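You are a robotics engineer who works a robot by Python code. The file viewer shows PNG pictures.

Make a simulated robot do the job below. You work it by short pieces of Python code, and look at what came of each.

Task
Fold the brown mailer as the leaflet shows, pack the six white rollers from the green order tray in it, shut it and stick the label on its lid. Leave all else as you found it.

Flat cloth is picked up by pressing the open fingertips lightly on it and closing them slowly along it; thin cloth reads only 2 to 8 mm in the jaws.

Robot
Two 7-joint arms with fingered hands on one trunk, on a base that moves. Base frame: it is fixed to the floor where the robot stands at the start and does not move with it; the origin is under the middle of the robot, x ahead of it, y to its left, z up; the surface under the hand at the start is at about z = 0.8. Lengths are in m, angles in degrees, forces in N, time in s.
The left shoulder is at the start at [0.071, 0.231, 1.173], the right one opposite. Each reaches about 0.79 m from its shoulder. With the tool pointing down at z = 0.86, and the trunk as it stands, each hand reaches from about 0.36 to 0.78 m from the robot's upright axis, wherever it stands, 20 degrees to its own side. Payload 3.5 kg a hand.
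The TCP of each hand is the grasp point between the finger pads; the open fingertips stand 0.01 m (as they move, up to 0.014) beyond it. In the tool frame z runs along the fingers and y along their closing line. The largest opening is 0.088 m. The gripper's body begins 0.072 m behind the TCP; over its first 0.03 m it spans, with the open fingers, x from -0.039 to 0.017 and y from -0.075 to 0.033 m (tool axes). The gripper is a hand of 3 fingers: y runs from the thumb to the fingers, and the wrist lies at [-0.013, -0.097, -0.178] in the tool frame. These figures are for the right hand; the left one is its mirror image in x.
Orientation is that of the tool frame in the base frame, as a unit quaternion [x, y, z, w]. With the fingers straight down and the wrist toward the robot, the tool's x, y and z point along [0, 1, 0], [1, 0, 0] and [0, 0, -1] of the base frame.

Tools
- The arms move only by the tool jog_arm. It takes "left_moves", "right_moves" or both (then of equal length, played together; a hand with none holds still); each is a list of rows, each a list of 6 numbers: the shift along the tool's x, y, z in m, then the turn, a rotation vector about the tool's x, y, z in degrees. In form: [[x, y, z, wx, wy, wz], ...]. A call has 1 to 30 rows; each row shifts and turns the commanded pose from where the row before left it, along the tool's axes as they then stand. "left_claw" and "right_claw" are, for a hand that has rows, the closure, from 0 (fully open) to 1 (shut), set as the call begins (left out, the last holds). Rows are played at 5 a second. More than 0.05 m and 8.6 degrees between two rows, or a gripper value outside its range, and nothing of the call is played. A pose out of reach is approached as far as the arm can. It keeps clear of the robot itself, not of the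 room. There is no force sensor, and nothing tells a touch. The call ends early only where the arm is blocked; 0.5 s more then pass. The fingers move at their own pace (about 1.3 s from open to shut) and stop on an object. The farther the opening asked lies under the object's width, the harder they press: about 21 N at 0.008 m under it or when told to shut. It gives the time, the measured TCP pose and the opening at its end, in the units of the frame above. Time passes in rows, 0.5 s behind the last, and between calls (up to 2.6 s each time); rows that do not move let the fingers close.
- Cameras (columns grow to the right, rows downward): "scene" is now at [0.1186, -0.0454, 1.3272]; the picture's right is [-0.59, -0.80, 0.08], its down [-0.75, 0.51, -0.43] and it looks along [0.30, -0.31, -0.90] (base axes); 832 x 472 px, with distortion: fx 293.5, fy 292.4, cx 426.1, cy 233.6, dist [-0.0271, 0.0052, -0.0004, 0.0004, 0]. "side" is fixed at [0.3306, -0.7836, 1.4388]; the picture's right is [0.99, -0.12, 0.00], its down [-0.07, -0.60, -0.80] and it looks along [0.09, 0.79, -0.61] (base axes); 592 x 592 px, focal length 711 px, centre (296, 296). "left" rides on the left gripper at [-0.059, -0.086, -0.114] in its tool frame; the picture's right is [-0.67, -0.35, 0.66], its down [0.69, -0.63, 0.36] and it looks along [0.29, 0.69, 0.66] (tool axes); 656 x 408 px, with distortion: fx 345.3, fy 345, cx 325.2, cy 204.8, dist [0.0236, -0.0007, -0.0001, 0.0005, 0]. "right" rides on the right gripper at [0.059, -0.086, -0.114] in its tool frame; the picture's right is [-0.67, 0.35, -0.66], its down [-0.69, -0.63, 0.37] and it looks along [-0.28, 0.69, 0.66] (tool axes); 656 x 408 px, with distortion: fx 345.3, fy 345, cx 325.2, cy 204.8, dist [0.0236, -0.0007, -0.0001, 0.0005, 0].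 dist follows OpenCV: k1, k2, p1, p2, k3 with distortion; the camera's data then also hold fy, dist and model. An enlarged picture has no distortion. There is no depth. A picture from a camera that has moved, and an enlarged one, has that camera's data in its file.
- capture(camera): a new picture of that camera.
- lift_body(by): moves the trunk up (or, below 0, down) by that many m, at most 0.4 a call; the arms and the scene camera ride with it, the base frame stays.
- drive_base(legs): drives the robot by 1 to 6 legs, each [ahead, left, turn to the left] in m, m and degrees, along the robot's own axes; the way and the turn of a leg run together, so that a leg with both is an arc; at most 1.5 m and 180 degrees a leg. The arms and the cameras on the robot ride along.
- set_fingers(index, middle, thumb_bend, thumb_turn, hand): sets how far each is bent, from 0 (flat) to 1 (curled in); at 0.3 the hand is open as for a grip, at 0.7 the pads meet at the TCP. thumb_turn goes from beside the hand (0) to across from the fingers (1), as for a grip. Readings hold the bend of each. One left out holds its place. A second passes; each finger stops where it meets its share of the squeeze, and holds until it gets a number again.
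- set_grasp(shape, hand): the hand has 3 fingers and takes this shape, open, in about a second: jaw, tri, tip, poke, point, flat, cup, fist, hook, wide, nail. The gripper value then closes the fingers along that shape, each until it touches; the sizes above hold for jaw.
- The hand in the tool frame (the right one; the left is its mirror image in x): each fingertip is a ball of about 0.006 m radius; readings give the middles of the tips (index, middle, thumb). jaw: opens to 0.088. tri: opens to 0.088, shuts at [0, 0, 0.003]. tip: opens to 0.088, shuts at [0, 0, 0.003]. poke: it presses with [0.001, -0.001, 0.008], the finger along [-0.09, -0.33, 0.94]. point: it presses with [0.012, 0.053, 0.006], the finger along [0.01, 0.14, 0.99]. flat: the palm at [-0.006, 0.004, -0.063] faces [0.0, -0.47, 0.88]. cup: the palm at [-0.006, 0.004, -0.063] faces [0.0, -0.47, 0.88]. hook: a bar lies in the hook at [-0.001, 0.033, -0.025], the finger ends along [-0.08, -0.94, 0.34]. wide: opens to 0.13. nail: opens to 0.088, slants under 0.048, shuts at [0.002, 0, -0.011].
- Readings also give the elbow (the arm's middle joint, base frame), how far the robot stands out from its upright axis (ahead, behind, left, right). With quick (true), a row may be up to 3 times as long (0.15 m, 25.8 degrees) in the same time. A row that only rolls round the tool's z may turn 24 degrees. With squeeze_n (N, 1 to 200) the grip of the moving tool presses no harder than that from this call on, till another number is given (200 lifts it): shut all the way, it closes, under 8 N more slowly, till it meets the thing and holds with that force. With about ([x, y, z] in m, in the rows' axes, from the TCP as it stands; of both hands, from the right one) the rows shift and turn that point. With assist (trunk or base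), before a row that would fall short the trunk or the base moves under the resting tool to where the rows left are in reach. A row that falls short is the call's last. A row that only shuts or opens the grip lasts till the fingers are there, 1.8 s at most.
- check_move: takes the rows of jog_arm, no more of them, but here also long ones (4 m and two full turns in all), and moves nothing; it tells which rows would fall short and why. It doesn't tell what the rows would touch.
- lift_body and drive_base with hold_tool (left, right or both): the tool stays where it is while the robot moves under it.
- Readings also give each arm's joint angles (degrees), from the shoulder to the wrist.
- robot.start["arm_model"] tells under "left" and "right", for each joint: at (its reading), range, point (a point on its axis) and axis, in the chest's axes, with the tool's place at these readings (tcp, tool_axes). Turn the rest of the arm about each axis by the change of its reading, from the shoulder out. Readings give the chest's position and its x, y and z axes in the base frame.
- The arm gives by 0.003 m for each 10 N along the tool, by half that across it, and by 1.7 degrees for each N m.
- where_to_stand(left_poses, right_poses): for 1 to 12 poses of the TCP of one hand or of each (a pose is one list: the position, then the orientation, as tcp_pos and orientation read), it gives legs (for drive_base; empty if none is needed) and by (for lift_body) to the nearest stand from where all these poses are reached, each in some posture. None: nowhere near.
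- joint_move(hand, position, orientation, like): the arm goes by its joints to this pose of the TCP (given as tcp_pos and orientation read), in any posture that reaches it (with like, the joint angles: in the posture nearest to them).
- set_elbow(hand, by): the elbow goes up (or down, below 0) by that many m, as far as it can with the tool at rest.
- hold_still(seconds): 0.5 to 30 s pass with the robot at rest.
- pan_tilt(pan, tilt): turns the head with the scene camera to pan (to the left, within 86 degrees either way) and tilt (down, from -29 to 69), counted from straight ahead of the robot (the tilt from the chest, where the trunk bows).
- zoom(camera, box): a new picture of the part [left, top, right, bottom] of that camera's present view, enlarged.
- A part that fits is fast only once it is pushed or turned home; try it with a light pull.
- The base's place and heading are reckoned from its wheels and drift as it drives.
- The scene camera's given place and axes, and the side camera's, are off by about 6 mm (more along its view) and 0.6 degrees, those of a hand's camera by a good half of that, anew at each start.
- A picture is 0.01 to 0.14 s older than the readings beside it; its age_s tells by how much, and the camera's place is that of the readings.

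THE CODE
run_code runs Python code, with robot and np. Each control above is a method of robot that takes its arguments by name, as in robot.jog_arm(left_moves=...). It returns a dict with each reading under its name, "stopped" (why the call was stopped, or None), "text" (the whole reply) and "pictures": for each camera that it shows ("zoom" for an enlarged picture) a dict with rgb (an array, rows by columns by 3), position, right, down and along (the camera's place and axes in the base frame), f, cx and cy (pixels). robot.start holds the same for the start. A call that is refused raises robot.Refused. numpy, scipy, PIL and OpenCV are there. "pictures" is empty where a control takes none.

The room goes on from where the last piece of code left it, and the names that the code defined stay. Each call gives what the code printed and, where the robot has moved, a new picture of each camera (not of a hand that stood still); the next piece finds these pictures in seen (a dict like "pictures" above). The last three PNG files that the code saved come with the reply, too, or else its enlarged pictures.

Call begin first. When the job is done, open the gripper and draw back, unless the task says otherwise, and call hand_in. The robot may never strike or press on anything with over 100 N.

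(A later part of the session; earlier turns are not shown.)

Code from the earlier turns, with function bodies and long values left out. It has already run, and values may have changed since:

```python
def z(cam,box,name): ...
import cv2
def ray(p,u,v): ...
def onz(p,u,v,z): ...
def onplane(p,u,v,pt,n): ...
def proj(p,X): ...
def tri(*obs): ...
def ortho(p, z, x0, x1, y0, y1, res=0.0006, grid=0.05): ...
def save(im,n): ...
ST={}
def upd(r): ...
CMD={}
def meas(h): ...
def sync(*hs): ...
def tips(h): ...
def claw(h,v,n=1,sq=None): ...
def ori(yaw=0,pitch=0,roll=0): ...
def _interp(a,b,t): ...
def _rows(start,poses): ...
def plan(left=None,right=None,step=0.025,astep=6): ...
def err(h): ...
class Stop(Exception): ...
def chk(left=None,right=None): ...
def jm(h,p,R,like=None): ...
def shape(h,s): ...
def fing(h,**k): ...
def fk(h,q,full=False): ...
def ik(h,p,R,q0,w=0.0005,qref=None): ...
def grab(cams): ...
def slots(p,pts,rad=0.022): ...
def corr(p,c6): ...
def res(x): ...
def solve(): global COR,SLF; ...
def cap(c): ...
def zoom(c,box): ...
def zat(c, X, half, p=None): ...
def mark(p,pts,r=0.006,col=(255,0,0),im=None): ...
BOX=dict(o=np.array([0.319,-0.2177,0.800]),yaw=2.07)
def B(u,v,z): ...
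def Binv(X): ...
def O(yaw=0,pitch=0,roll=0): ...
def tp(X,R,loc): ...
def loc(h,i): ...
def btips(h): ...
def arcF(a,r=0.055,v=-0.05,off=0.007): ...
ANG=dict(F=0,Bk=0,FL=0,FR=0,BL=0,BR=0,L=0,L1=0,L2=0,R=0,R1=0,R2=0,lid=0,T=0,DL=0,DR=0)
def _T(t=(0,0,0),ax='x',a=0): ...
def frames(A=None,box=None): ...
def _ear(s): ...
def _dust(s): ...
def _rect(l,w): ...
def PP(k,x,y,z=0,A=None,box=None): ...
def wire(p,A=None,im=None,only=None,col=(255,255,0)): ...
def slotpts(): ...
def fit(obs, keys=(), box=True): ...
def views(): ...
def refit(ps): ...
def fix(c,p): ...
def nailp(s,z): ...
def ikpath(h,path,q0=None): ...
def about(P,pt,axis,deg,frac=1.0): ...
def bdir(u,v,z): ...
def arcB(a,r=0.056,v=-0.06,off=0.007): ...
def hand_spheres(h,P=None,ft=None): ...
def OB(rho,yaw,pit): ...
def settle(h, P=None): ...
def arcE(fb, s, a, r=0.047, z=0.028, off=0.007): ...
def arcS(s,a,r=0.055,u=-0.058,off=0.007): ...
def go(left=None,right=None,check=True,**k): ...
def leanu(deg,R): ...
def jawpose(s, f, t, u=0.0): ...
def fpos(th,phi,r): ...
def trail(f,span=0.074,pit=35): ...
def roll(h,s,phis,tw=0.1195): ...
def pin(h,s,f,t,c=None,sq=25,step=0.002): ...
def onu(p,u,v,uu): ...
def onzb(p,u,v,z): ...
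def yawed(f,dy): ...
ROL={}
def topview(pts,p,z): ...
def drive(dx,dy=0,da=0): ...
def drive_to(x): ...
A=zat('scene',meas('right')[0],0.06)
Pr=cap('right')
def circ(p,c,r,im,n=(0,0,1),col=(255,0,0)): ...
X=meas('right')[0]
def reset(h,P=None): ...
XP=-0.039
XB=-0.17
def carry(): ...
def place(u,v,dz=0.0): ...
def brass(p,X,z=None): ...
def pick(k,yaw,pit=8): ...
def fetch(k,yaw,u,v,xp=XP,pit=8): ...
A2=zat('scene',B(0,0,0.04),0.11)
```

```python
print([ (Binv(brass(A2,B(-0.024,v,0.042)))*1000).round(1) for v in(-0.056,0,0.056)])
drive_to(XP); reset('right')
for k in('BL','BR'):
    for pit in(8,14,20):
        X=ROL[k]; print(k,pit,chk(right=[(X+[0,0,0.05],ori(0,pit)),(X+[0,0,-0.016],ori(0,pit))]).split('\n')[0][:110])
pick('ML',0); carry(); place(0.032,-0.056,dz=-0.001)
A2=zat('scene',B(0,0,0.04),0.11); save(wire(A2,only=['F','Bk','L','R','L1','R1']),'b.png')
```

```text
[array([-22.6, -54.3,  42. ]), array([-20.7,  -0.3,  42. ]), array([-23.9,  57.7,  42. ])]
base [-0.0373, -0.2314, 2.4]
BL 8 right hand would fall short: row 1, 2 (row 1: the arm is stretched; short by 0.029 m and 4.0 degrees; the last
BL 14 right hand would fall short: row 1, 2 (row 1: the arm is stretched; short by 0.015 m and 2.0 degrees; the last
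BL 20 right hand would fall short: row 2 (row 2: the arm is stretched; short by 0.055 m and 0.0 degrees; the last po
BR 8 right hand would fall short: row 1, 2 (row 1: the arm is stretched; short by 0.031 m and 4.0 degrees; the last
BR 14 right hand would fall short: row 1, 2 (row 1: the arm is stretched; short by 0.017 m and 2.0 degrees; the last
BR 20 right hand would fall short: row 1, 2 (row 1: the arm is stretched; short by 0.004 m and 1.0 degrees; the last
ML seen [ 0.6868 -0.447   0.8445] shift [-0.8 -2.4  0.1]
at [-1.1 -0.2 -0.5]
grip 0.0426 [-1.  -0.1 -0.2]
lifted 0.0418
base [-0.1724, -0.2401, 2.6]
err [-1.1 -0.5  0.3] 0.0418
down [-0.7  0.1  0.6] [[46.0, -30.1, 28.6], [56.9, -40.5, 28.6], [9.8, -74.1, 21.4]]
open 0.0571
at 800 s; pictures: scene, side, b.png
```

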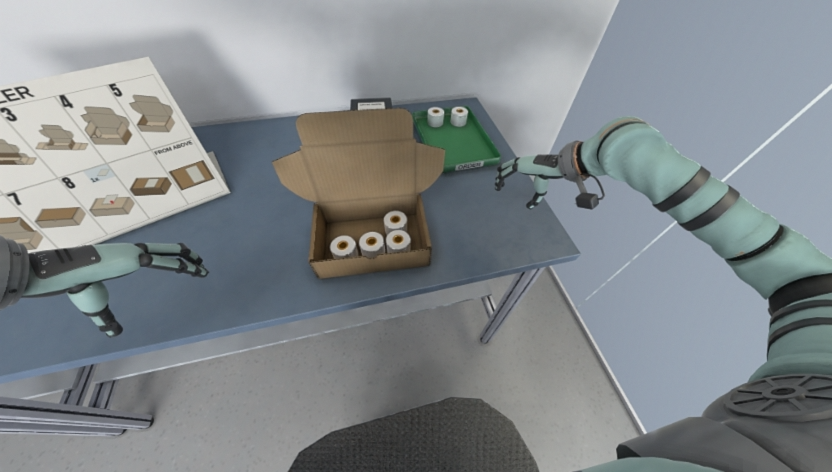

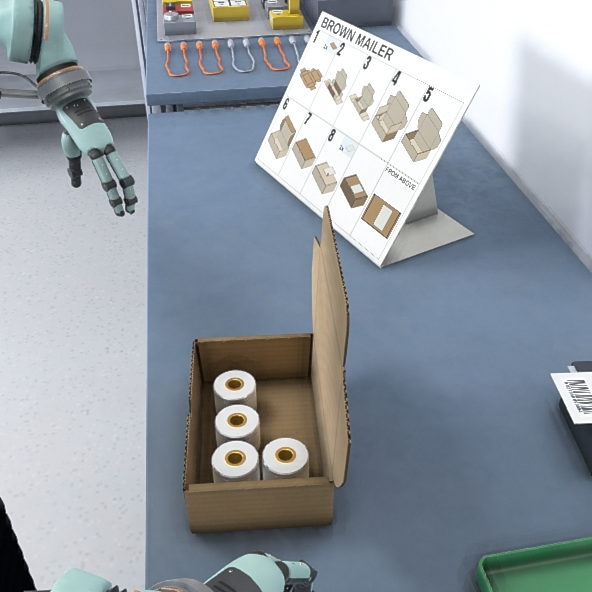

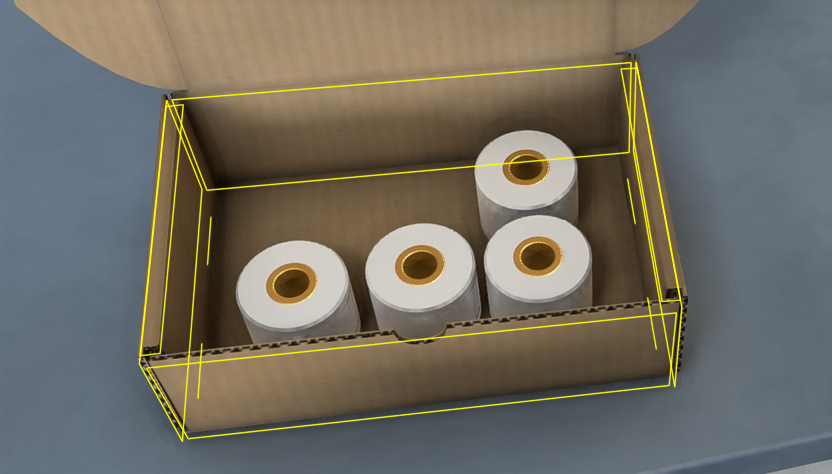

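```python
fit([(A2,146,364,'F',.0665,-.111),(A2,682,299,'F',.0665,.111),(A2,171,93,'Bk',.068,.111),(A2,633,55,'Bk',.068,-.111),(A2,186,433,'F',0,-.111),(A2,678,375,'F',0,.111)],['F','Bk'])
print([ (Binv(brass(A2,B(u,v,0.042)))*1000).round(1) for u,v in((-0.024,-0.056),(-0.024,0),(-0.024,0.056),(0.03,-0.056))])
keep=dict(CMD)
r=upd(robot.lift_body(by=-0.12,hold_tool='both')); print(r['text']); upd(robot.hold_still(seconds=0.5)); sync()
```

```text
box [ 0.3504 -0.234   0.8   ] -3.27 {'F': np.float64(88.3), 'Bk': np.float64(88.3)} res mm [ 1.2 -1.  -0.5  1.3 -0.1  0.7 -0.5 -0.6  2.   0.2 -2.3  0.4]
[array([-23.6, -53.1,  42. ]), array([-21.5,   1.1,  42. ]), array([-24.2,  58.9,  42. ]), array([ 30.1, -52.7,  42. ])]
t: 804.6
left_tcp_pos: [0.1806, 0.0226, 1.0006]
left_orientation: [0.94, 0.342, 0.0, 0.0]
left_grip_width: 0.0807
left_shape: jaw
left_bend: [0.31, 0.3, 0.34, 0.97]
left_fingertips: [[-0.0054, 0.0498, 0.0023], [0.0091, 0.0505, 0.0038], [0.0002, -0.0507, 0.0005]]
left_joint angles: [68.8, 136.0, -28.8, 137.0, 164.4, -58.2, -8.6]
left_elbow: [-0.1298, 0.2363, 1.1869]
right_tcp_pos: [0.3276, -0.5219, 0.9262]
right_orientation: [0.413, 0.908, 0.064, 0.029]
right_grip_width: 0.0566
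right_shape: jaw
right_bend: [0.44, 0.45, 0.44, 0.99]
right_fingertips: [[0.0056, 0.0335, 0.0034], [-0.0108, 0.0338, 0.0026], [-0.0006, -0.0346, 0.0017]]
right_joint angles: [21.0, 88.8, 17.3, 121.6, 119.0, -73.3, 20.2]
right_elbow: [0.0155, -0.7656, 1.0003]
trunk travel left (down, up): [-0.105, 0.35]
robot x, y, heading: [-0.1725, -0.2401, 2.6]
stands out: [0.541, 0.256, 0.552, 0.605]
chest position: [-0.1043, -0.2361, 1.0167]
chest axes: [[0.948, 0.0392, -0.3158], [-0.0412, 0.9992, 0.0004], [0.3155, 0.0127, 0.9488]]
head pan, tilt: [-15.0, 45.0]
at 806 s; pictures: scene, side
```

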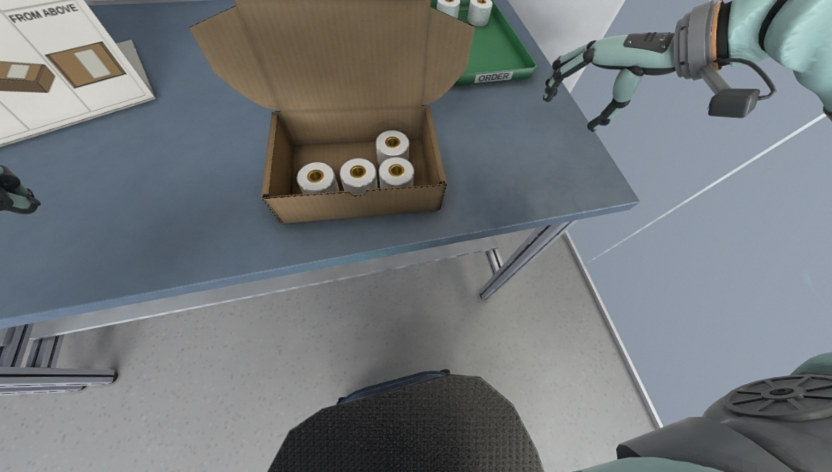

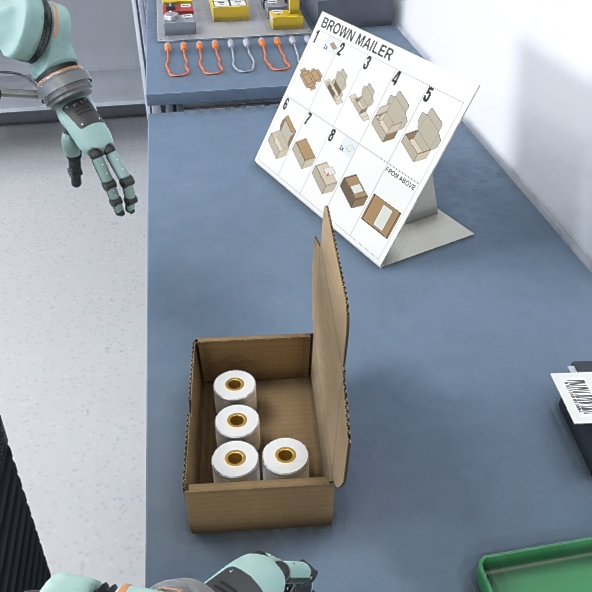

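```python
upd(robot.pan_tilt(pan=-15,tilt=28))
def place(u,v,dz=0.0,yaw=55):
    R=O(yaw,8); off=R.apply([0.002,0.0025,0]); off[2]=0
    go(right=[(B(min(u,0.0),-0.17,0.122)+off,O(45,8)),(B(min(u,0.0),v,0.115)+off,R),(B(u-0.004,v,0.105)+off,R)],step=0.02,quiet=True)
    go(right=[(B(u-0.001,v,0.075)+off,R),(B(u,v,0.045)+off,R)],step=0.012,quiet=True); e=err('right')[0]; print('err',(e*1000).round(1),ST['right_grip_width'])
    go(right=[(B(u,v,0.028+dz)+off,R)],step=0.005,quiet=True); print('down',(err('right')[0]*1000).round(1),btips('right'))
    go(right=CMD['right'],rc=0.40,quiet=True); upd(robot.hold_still(seconds=0.5)); print('open',ST['right_grip_width'])
    go(right=[(B(u,v,0.056)+off,R),(B(min(u,0.01),v,0.11)+off,R),(B(-0.01,-0.2,0.125),O(45,8)),(B(0.0,-0.29,0.125),O(45,8))],step=0.018,quiet=True)
drive_to(-0.045); reset('right')
for k in('BL','BR'):
    X=ROL[k]; print(k,chk(right=[(X+[0,0,0.07],ori(15,8)),(X+[0,0,-0.016],ori(15,8))]).split('\n')[0][:110])
pick('BR',10); carry(); place(0.0315,0.002,dz=-0.001)
A2=zat('scene',B(0,0,0.04),0.11); save(wire(A2,only=['F','Bk','L','R','L1','R1']),'b.png')
```

```text
base [-0.0452, -0.2307, 2.4]
BL every row is in reach
BR every row is in reach
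BR seen [ 0.7656 -0.5486  0.8445] shift [-2.9 -3.2  0. ]
at [-0.3 -1.4 -1. ]
grip 0.0436 [-0.4 -1.5 -0.8]
lifted 0.0425
base [-0.1683, -0.2378, 2.3]
err [ 0.4  1.3 -0.2] 0.0422
down [-0.2  0.9  1. ] [[42.4, 31.7, 28.5], [54.4, 23.4, 29.2], [14.8, -16.3, 20.4]]
open 0.0538
at 854 s; pictures: scene, right, side, b.png
```

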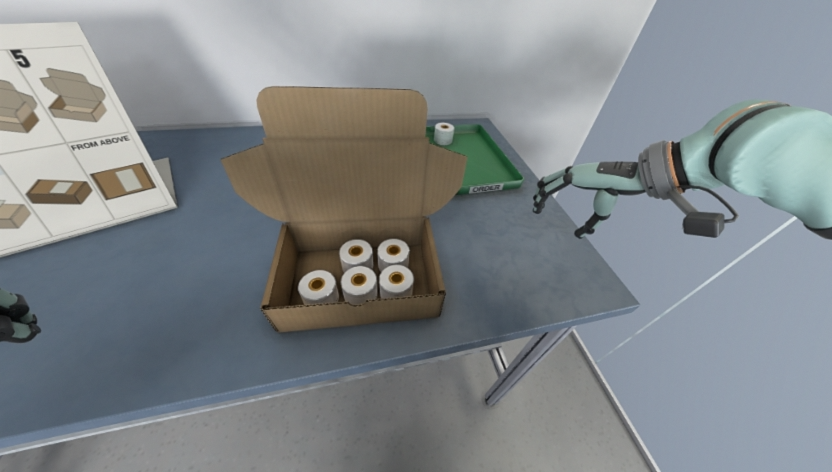

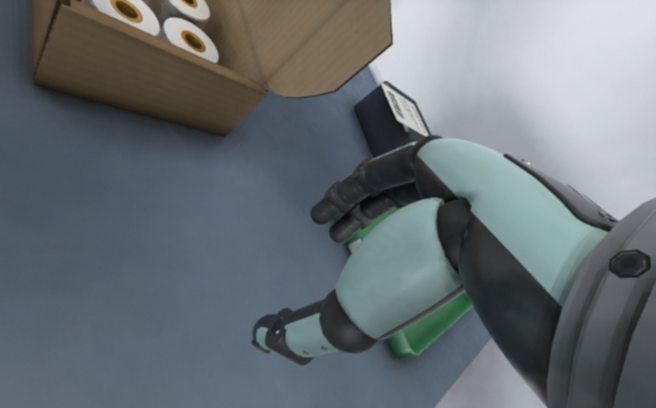

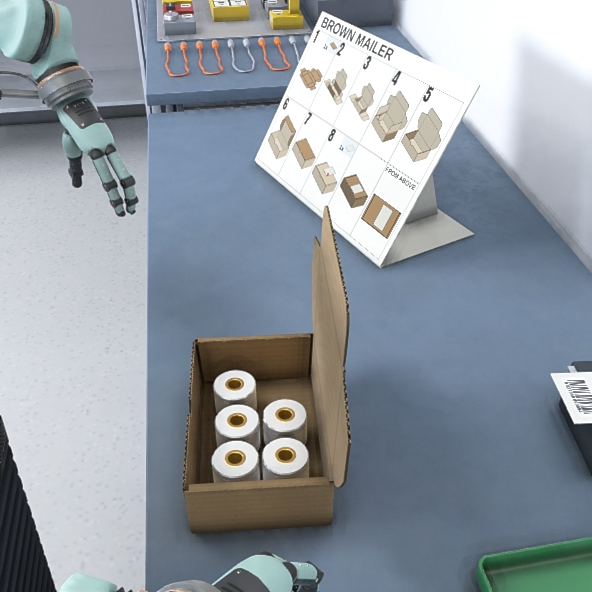

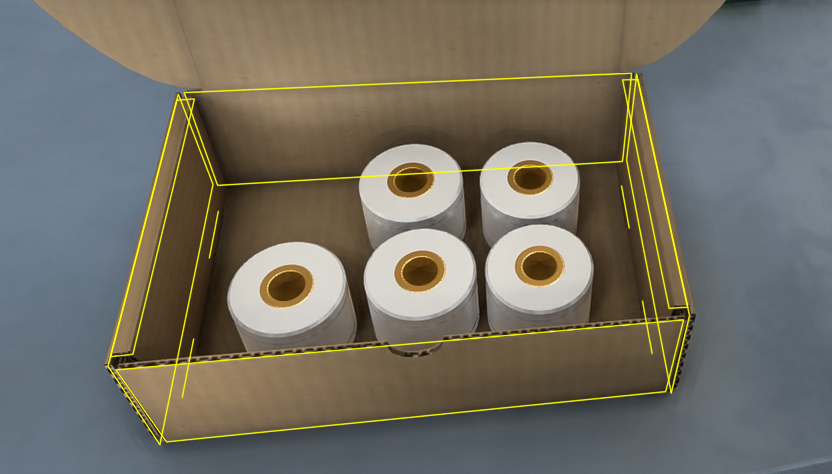

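```python
drive_to(-0.045); reset('right'); pick('BL',15); carry(); place(0.031,0.057,dz=-0.001,yaw=52)
A2=zat('scene',B(0,0,0.04),0.11); save(wire(A2,only=['F','Bk','L','R','L1','R1']),'b.png')
print([ (Binv(brass(A2,B(u,v,0.042)))*1000).round(1) for u in(-0.024,0.031) for v in(-0.056,0,0.056)])
```

```text
base [-0.0476, -0.2339, 2.3]
BL seen [ 0.7737 -0.4777  0.8445] shift [-1.2 -6.3 -1.2]
at [0.8 0.4 1.7]
grip 0.0434 [-0.1 -0.1  0.5]
lifted 0.043
base [-0.171, -0.2391, 2.0]
err [-0.1  0.5  0.1] 0.0423
down [0.5 1.3 1.7] [[43.7, 84.9, 29.0], [54.8, 77.5, 29.6], [12.2, 40.0, 22.3]]
open 0.0523
[array([-23.4, -55.7,  42. ]), array([-21.2,  -1.6,  42. ]), array([-23.7,  56.2,  42. ]), array([ 30.2, -55.6,  42. ]), array([33.2,  3. , 42. ]), array([33.8, 57.4, 42. ])]
at 901 s; pictures: scene, side, b.png
```

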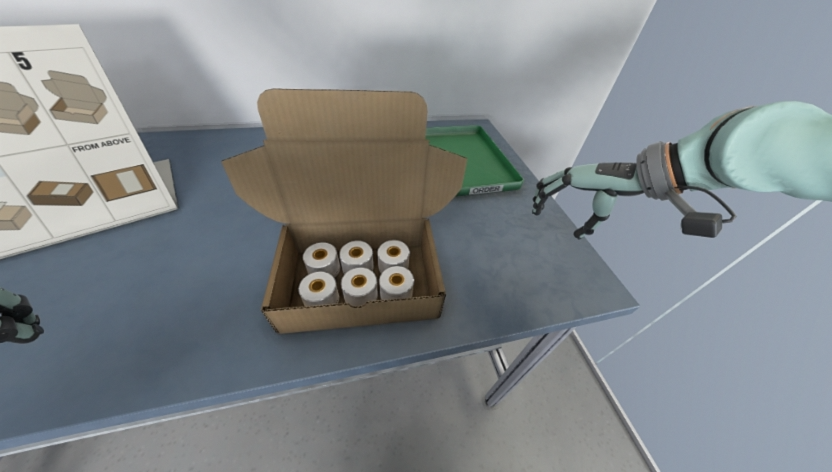

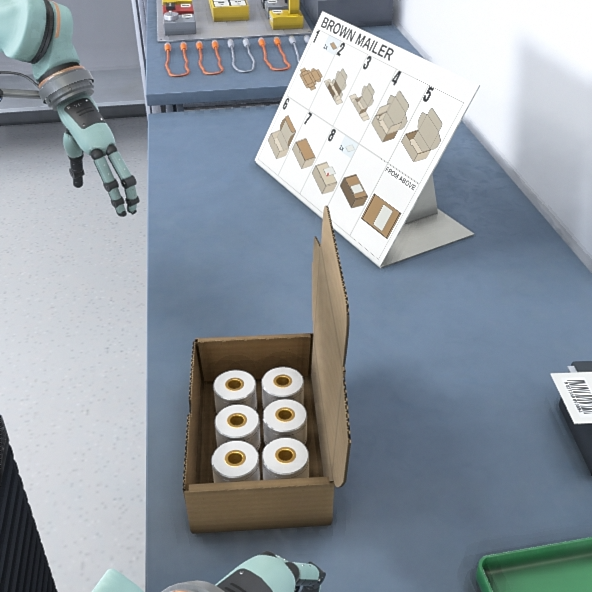

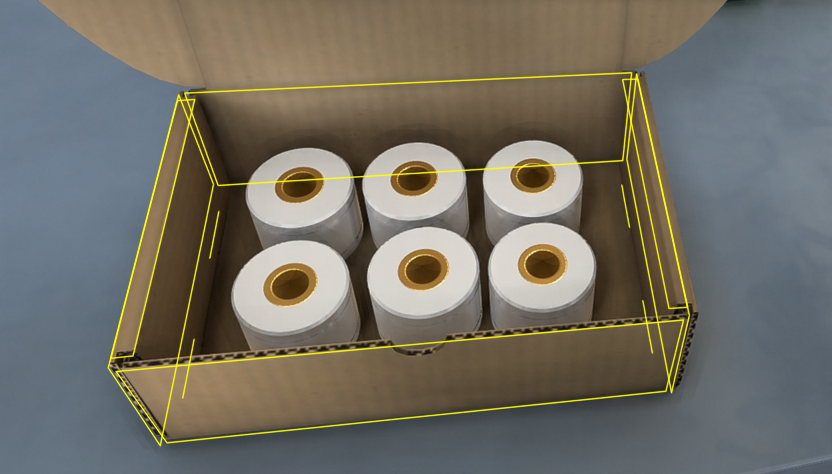

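```python
r=upd(robot.lift_body(by=0.07,hold_tool='both')); print(r['stopped'],ST['chest position']); upd(robot.hold_still(seconds=0.5)); sync()
upd(robot.pan_tilt(pan=0,tilt=33))
print(ST['left_joint angles'],ST['right_joint angles'])
A=zat('scene',B(0.02,0,0.13),0.17); C=zoom('side',[130,190,480,540]); save(wire(A,only=['F','Bk','lid','T','DL','DR','L','R']),'a.png'); save(wire(C,only=['F','Bk','lid','T','DL','DR','L','R']),'b.png')
```

```text
None [-0.1341, -0.2374, 1.0922]
[47.6, 122.1, -27.4, 139.4, 138.5, -45.6, -3.0] [35.8, 95.3, -25.6, 116.9, 111.1, -45.9, 4.4]
at 909 s; pictures: scene, side, a.png, b.png
```

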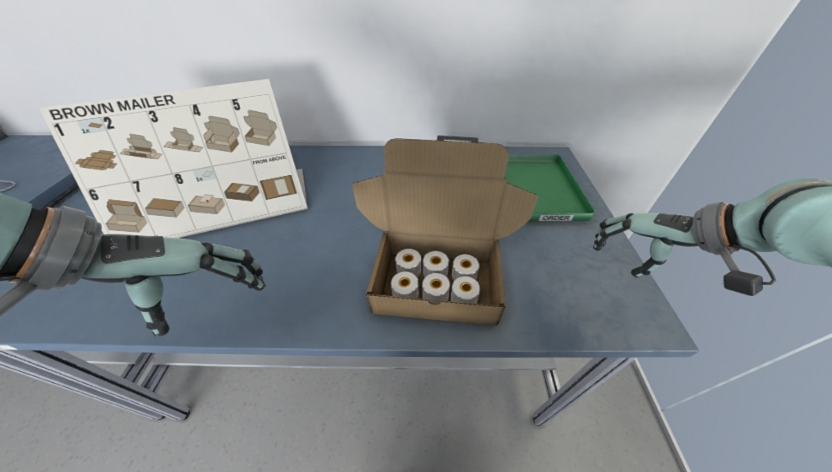

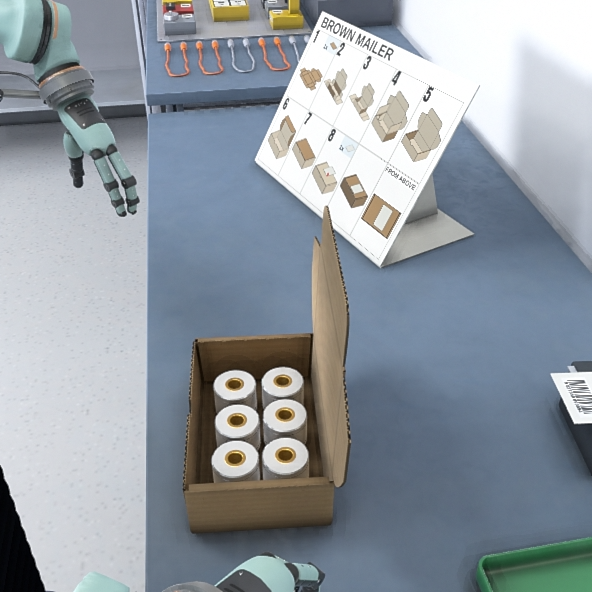

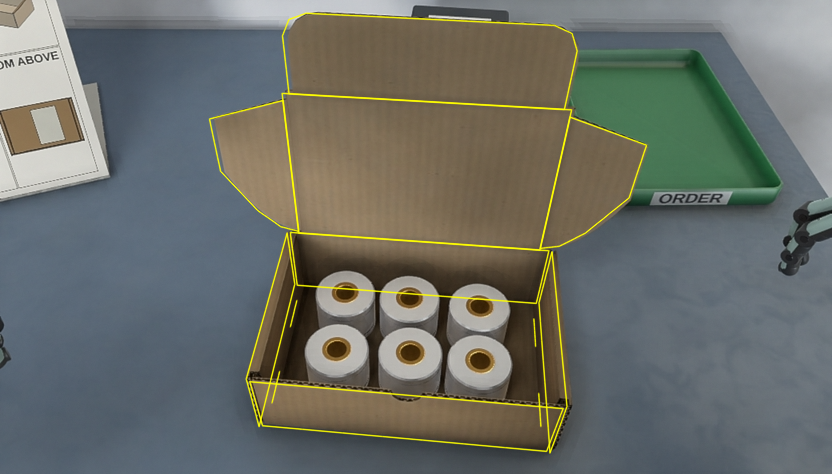

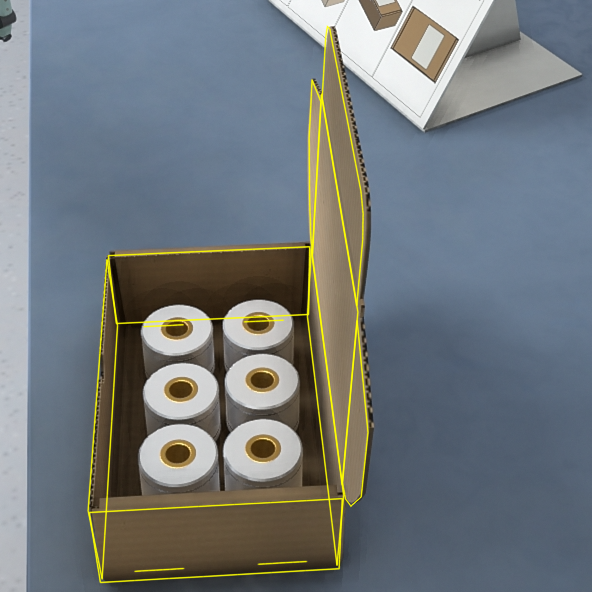

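```python
ANG['lid']=-0.5
G=PP('T',0.02,0.025); print(Binv(G))
RL=O(0,0)
go(left=[(B(-0.08,0.15,0.26),O(-30,0)),(G+[0,0,0.075]+bdir(-0.02,0.01,0),RL),(G+[0,0,0.07],RL)],lc=0.45,step=0.03); reset('left')
go(left=(G+[0,0,0.003],RL),step=0.012)
claw('left',1.0,sq=15); upd(robot.hold_still(seconds=0.5)); print(ST['left_grip_width'],btips('left'))
claw('right',1.0,sq=15); RT3=np.array(ST['right_fingertips']); print(RT3)
def push(k,x,y,R,T3,A=None,gap=0.0):
    # put the three balls on the outer face of panel k, their middle over (x,y)
    F=frames(A)[k]; n=-F[:3,2]; X=(F@[x,y,0,1])[:3]; Wt=R.apply(T3); c=Wt.mean(0)
    return (X+n*(0.0072+gap+((c-Wt)@n).max())-c,R)
def dustpath(s,angs,T3,r=0.043,y0=100,y1=70):
    k='DL' if s>0 else 'DR'
    return [push(k,r,-s*0.088,O(-s*(y0+(y1-y0)*np.clip(a,0,135)/135),48),T3,{k:a}) for a in angs]
P=dustpath(-1,[-15,0,20,45,70,90,115,138],RT3)
pre=(P[0][0]+bdir(0,-0.07,0),P[0][1])
print(chk(right=[pre]+P).split('\n')[0])
go(right=pre,step=0.03); reset('right'); go(right=P[0],step=0.015)
```

```text
[0.0801 0.025  0.2279]
left at [ 0.4302 -0.2163  1.0988] err mm [-1.6 -2.7  0.9] deg [ 0.2  0.2 -0.2]
left at [ 0.4313 -0.2142  1.0285] err mm [-0.5 -0.6 -2.4] deg [ 0.2 -0.  -0.2]
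0.0002 [[81.4, 18.5, 224.6], [81.6, 34.9, 224.7], [71.9, 25.0, 225.9]]
[[ 0.0055  0.0007  0.0026]
 [-0.0093 -0.0003  0.0034]
 [-0.0014 -0.0015  0.0004]]
every row is in reach
right at [ 0.4392 -0.4498  0.9594] err mm [0.2 1.6 1.7] deg [ 0.3 -0.2 -0. ]
right at [ 0.4432 -0.3824  0.9574] err mm [ 0.2 -0.9 -0.3] deg [ 0.1 -0.1 -0.1]
at 930 s; pictures: scene, right, left, side
```

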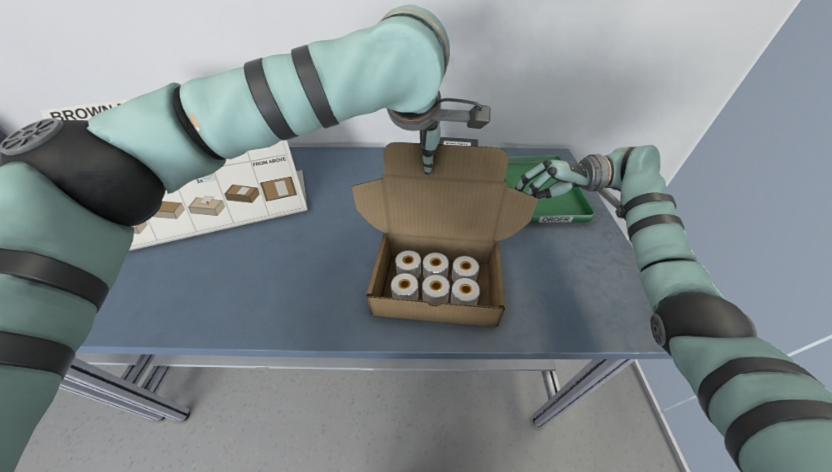

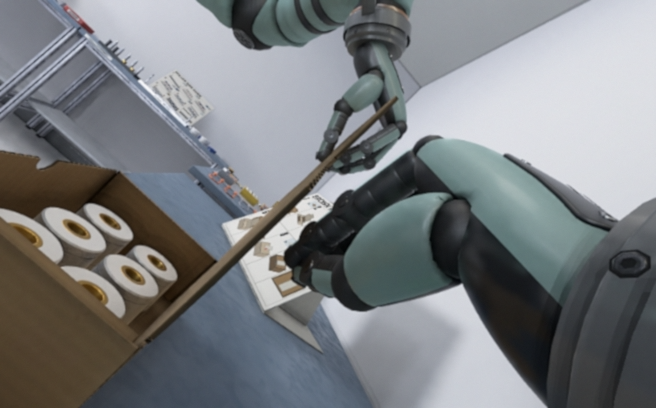

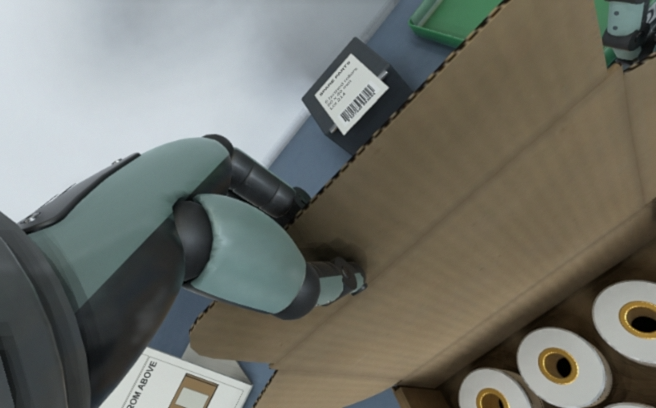

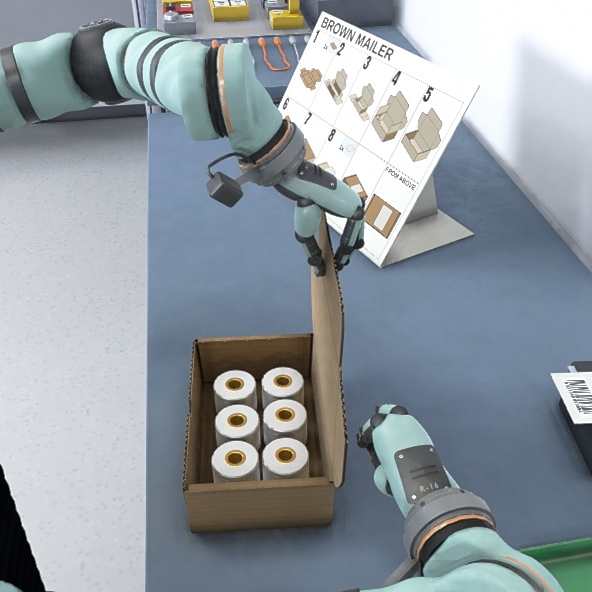

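```python
ANG['lid']=1.0
P=dustpath(-1,[0,15,30,45,60,75,90,105,120,130,139],RT3)
go(right=P,step=0.007,astep=4); print(btips('right'),btips('left'))
A1=zat('scene',B(0.03,-0.04,0.14),0.09)
go(right=dustpath(-1,[120,100,80,65],RT3),step=0.012); go(right=(CMD['right'][0]+bdir(0,-0.04,0),CMD['right'][1]))
A=zat('scene',B(0.03,-0.04,0.14),0.09)
save(np.vstack([wire(A1,dict(DR=138),only=['lid','DR']),wire(A,dict(DR=93),only=['lid','DR'])]),'a.png')
```

```text
right at [ 0.3813 -0.3153  0.9595] err mm [-0.5 -0.9  0.4] deg [0.  0.3 0.2]
[[29.7, -76.8, 156.8], [45.0, -80.3, 157.0], [36.5, -80.5, 158.1]] [[80.7, 17.5, 227.5], [85.9, 32.0, 224.6], [72.3, 26.8, 227.4]]
right at [ 0.3804 -0.3678  0.9585] err mm [-1.6  0.7 -0.6] deg [0.2 0.3 0.1]
right at [ 0.3787 -0.41    0.9579] err mm [-1.  -1.6 -1.2] deg [ 0.2  0.3 -0. ]
at 938 s; pictures: scene, right, side, a.png
```

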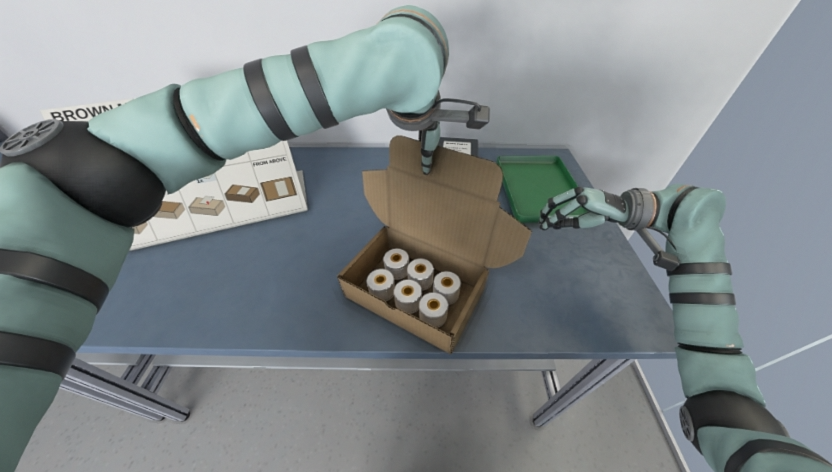

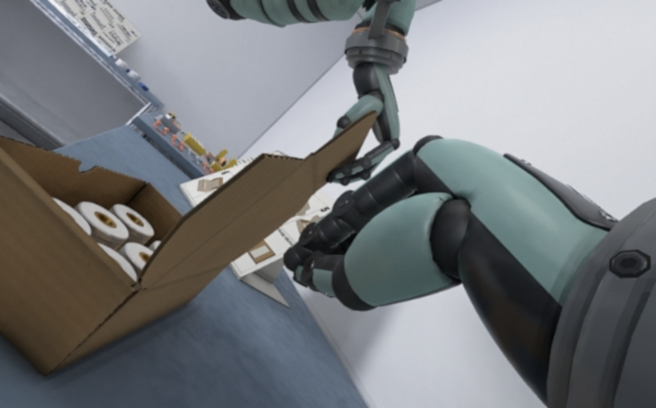

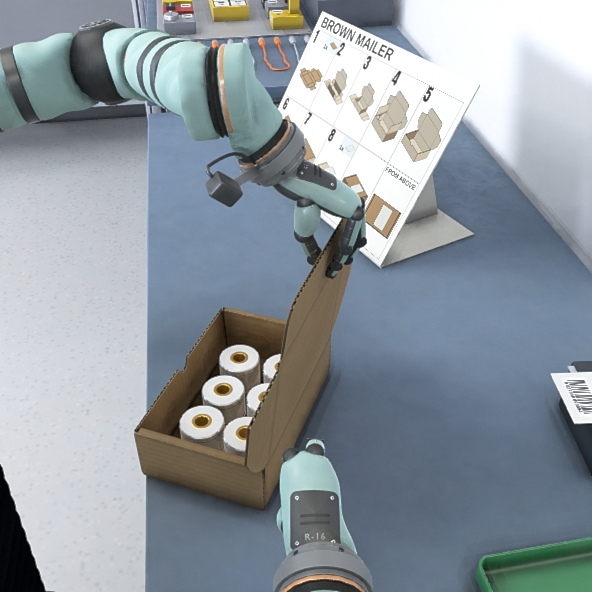

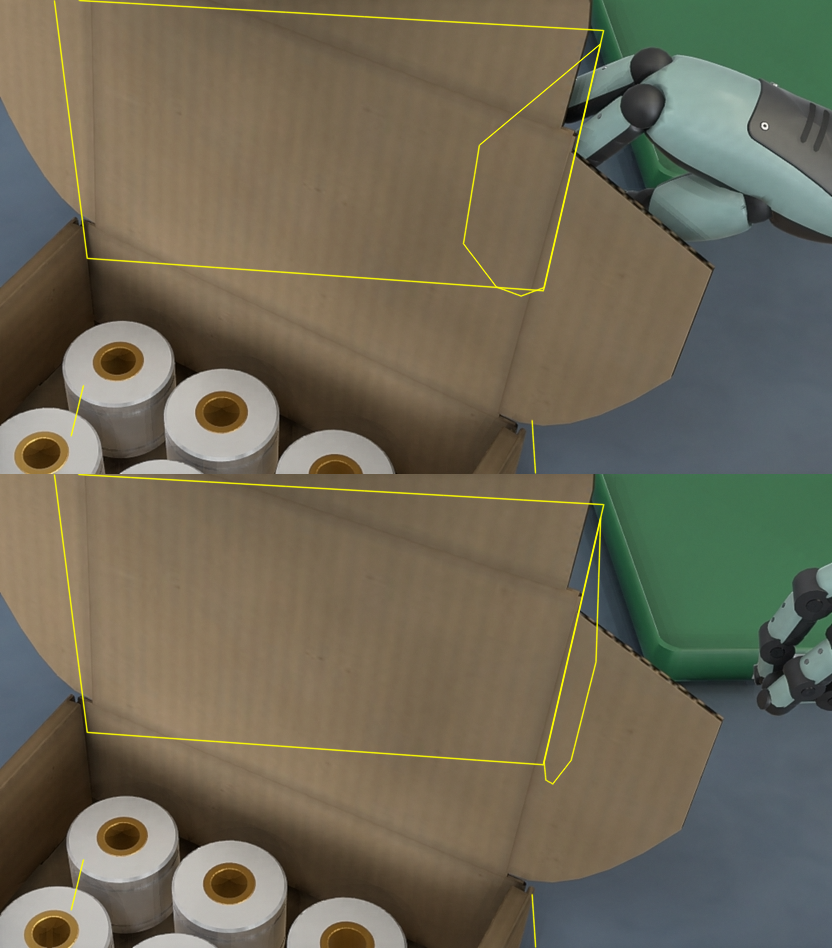

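```python
A=zoom('scene',[310,130,620,370]); C=zoom('side',[110,210,410,510]); save(A['rgb'],'a.png'); save(C['rgb'],'b.png')
```

```text
at 938 s; pictures: a.png, b.png
```

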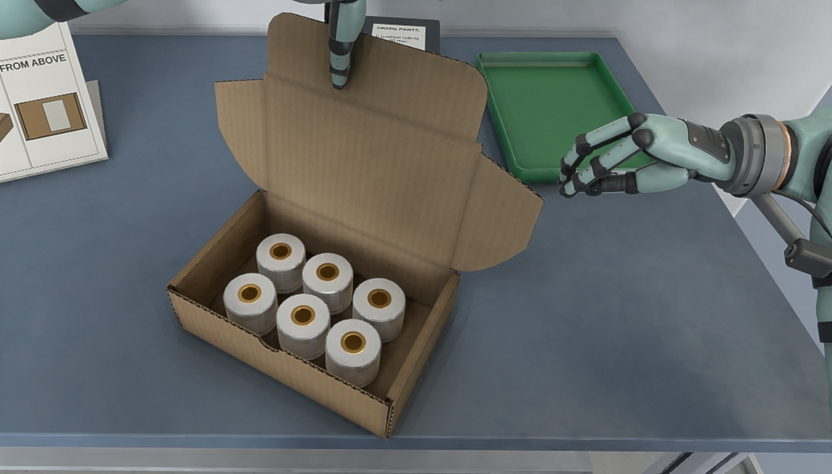

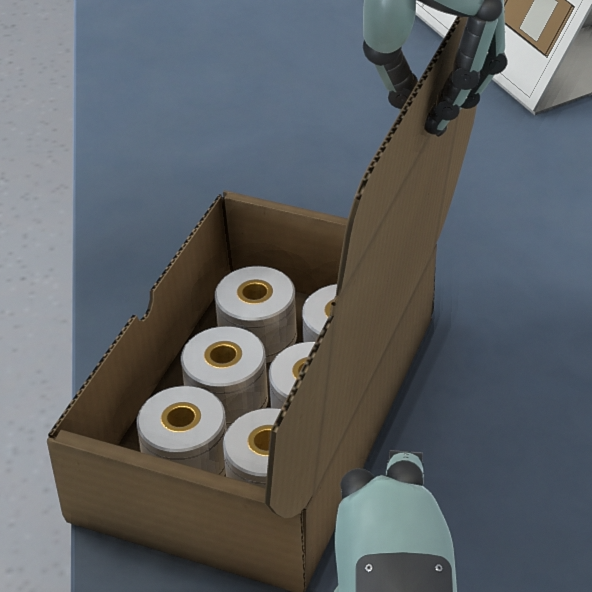

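```python
BOX0=dict(BOX); BOX['yaw']=-28; BOX['o']=np.array([0.34,-0.21,0.8])
fit([(A,168,288,'F',.0665,-.111),(A,389,405,'F',.0665,.111),(A,386,436,'F',0,.111),(A,458,272,'Bk',.068,-.111),(A,264,75,'lid',.139,.1025),(A,481,145,'lid',.139,-.1025),(A,543,198,'DR',.058,.113),(A,215,83,'DL',.058,-.113),(C,222,195,'F',.0665,-.111),(C,50,437,'F',.0665,.111)],['F','lid','DR'])
print(btips('left'),B(-0.072,-0.11,0))
Rq=O(65,25)
Pq=push('F',0.018,0.085,Rq,RT3,gap=0.012)
piv=meas('left')[0]
path=[(B(-0.05,-0.22,0.12),O(90,35)),(Pq[0]+bdir(-0.02,-0.05,0.05),Rq),Pq]
print(chk(right=path+[about(Pq,piv,[0,0,1],a) for a in(10,20,29)]).split('\n')[0])
```

```text
box [ 0.3381 -0.194   0.8   ] -27.21 {'F': np.float64(87.7), 'lid': np.float64(-3.4), 'DR': np.float64(3.0)} res mm [-0.4  1.2 -0.9  0.3 -1.4  1.1  0.3 -1.4 -1.4 -2.  -0.1  0.2  1.5  0.8 -1.  -2.3  1.2  2.6 -0.3  2.5]
[[95.8, 19.8, 226.3], [95.9, 35.5, 225.6], [85.4, 22.0, 228.4]] [ 0.2238 -0.2589  0.8   ]
right hand would fall short: row 1, 2, 3, 4 (row 1: joint 4 at its end (1 is at the shoulder); short by 0.007 m and 1.0 degrees; another posture of the arm reaches the last pose; with assist the robot looks for a place from which the rows are in reach)
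at 938 s; pictures: scene, side
```

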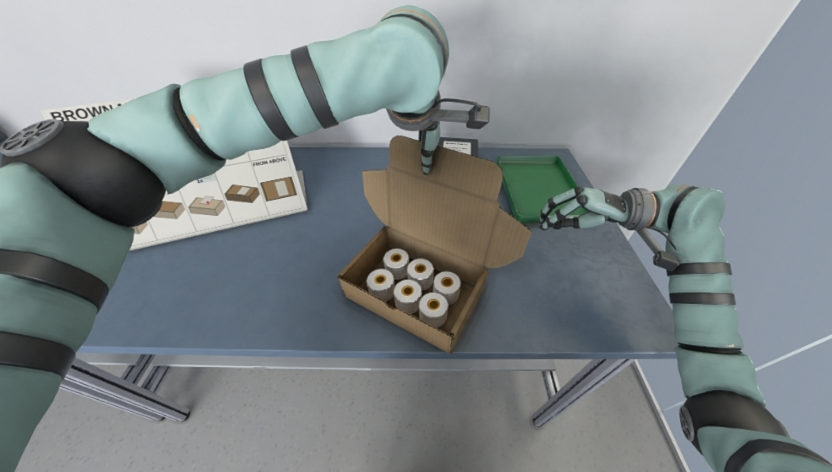

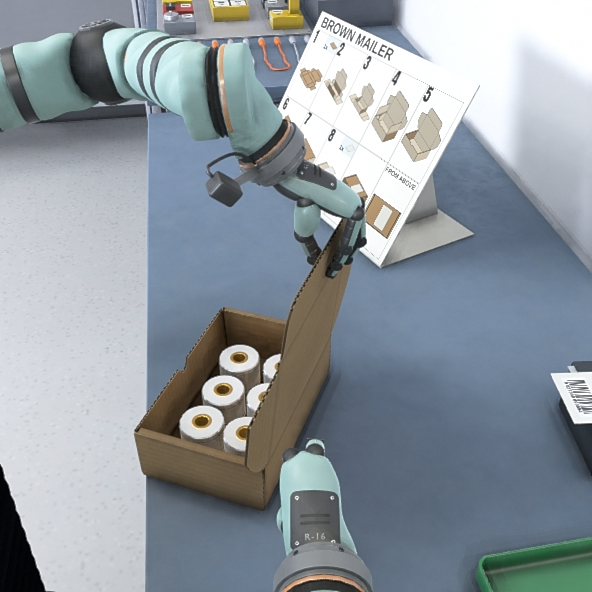

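```python
Pq=(B(-0.03,-0.1095,0.053),O(90,0))
path=[(B(0.0,-0.24,0.15),O(100,25)),(B(-0.03,-0.18,0.12),O(90,5)),(Pq[0]+[0,0,0.05],Pq[1])]
print(chk(right=path+[Pq]+[about(Pq,piv,[0,0,1],a) for a in(10,20,28)]).split('\n')[0])
go(right=path,rc=0.6); go(right=Pq,step=0.01)
claw('right',1.0,sq=15); upd(robot.hold_still(seconds=0.5)); print(ST['right_grip_width'],btips('right'))
go(right=[about(Pq,piv,[0,0,1],a) for a in np.arange(2,28.1,2)],step=0.008)
claw('right',0.6)
go(right=[(CMD['right'][0]+[0,0,0.05],CMD['right'][1]),(np.array([0.33,-0.47,0.95]),ori(85,20))])
A=zoom('scene',[310,130,620,370]); C=zoom('side',[130,210,480,560]); save(A['rgb'],'a.png'); save(C['rgb'],'b.png')
```

```text
every row is in reach
right at [ 0.2633 -0.2784  0.9038] err mm [ 2.  -0.8  0.8] deg [-0.1  0.1 -0.2]
right at [ 0.2615 -0.2769  0.8527] err mm [ 0.2  0.7 -0.3] deg [ 0.   0.1 -0.2]
0.0029 [[-37.4, -101.9, 48.3], [-18.7, -102.0, 49.1], [-28.6, -118.0, 50.4]]
right at [ 0.3094 -0.3502  0.8533] err mm [-1.4  0.2  0.3] deg [-0.   0.1  0. ]
right at [ 0.3287 -0.4713  0.9504] err mm [-1.3 -1.3  0.4] deg [-0.   0.3 -0.2]
at 953 s; pictures: scene, right, side, a.png, b.png
```

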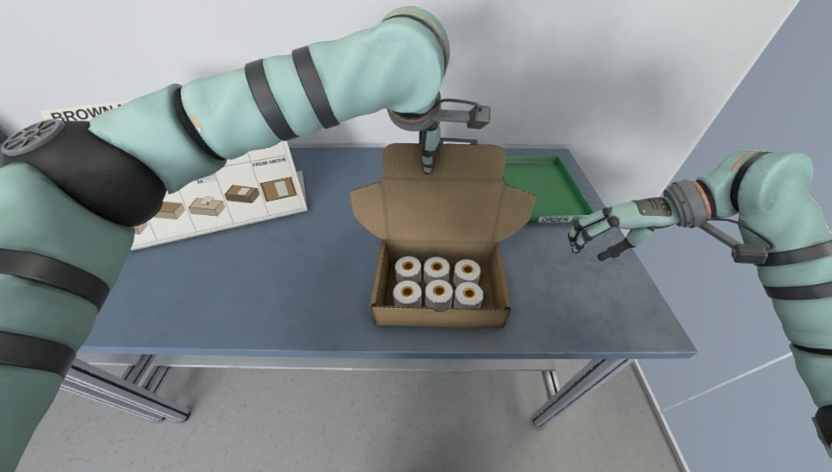

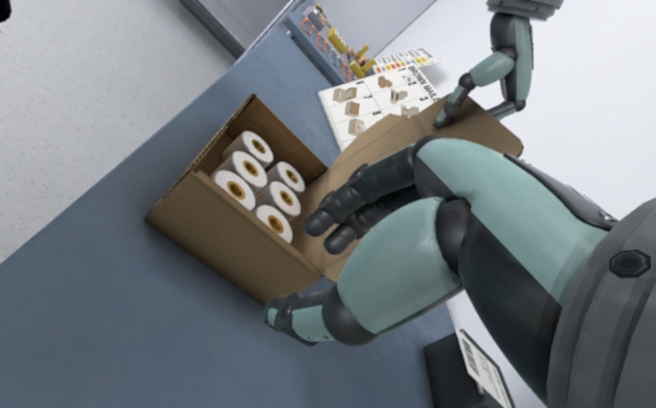

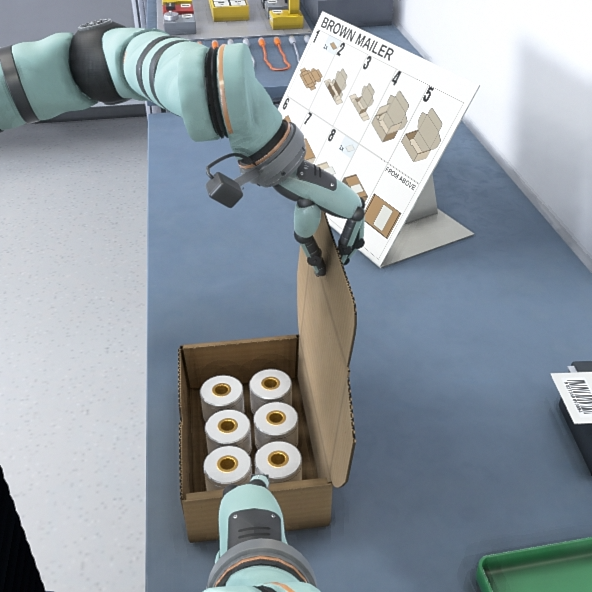

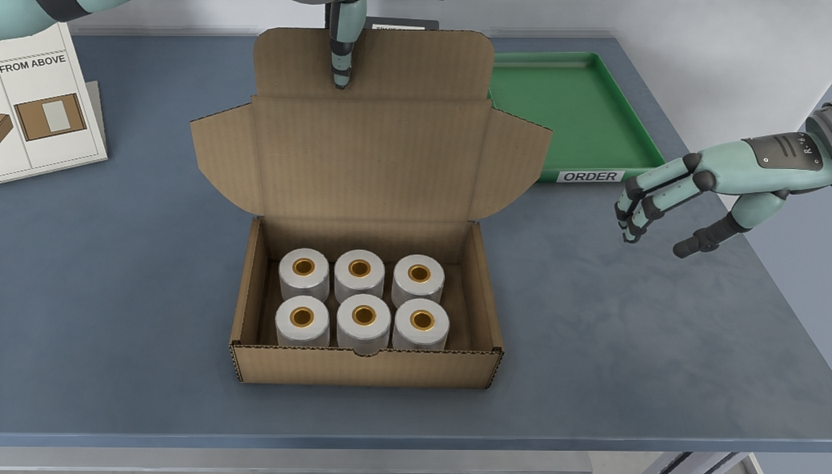

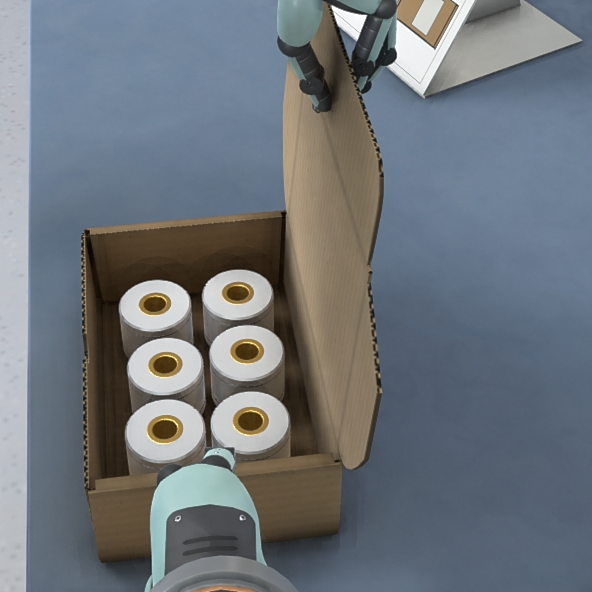

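```python
BOX['yaw']=1; BOX['o']=np.array([0.34,-0.24,0.8])
fit([(A,231,345,'F',.0665,-.111),(A,501,353,'F',.0665,.111),(A,486,388,'F',0,.111),(A,243,383,'F',0,-.111),(A,477,222,'Bk',.068,-.111),(A,257,217,'Bk',.068,.111),(A,252,96,'lid',.139,.1025),(A,492,99,'lid',.139,-.1025),(A,552,130,'DR',.058,.113),(A,190,122,'DL',.058,-.113),(C,84,232,'F',.0665,-.111),(C,87,490,'F',.0665,.111)],['F','lid','DR','DL'])
claw('left',0.7)
go(left=(CMD['left'][0]+[0,0,0.004],CMD['left'][1]),quiet=True)
G=PP('T',0.012,-0.072); RL=O(0,-3)
go(left=[(G+[0,0,0.006]+bdir(0.003,0,0),RL),(G+[0,0,0.003]+bdir(0.003,0,0),RL)],step=0.012)
claw('left',1.0,sq=20); upd(robot.hold_still(seconds=0.5)); print(ST['left_grip_width'],btips('left'),Binv(G))
go(left=(CMD['left'][0]+[0,0,-0.003],RL)); 
claw('right',1.0,sq=20)
A=zat('scene',B(0.03,-0.02,0.14),0.14); save(wire(A,only=['F','Bk','lid','T','DR','DL']),'a.png')
```

```text
box [ 0.3413 -0.2412  0.8   ] 0.39 {'F': np.float64(89.5), 'lid': np.float64(-3.9), 'DR': np.float64(3.7), 'DL': np.float64(2.8)} res mm [ 1.6  0.3 -1.5  0.1 -1.5  1.7 -0.4 -0.7 -1.4 -0.4 -0.9 -0.6 -0.6 -0.8 -0.5  0.6  1.6 -0.5 -1.3 -0.5  1.2  3.5 -0.6  3.2]
left at [ 0.4328 -0.3126  1.0222] err mm [-0.6 -0.  -0.1] deg [ 0.2 -0.3 -0.2]
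0.0004 [[93.4, -77.4, 219.8], [93.8, -63.4, 218.8], [84.1, -71.9, 219.8]] [ 0.0886 -0.072   0.2193]
left at [ 0.4321 -0.3118  1.0199] err mm [-1.3  0.8  0.6] deg [ 0.2 -0.1 -0.1]
at 963 s; pictures: scene, right, left, side, a.png
```

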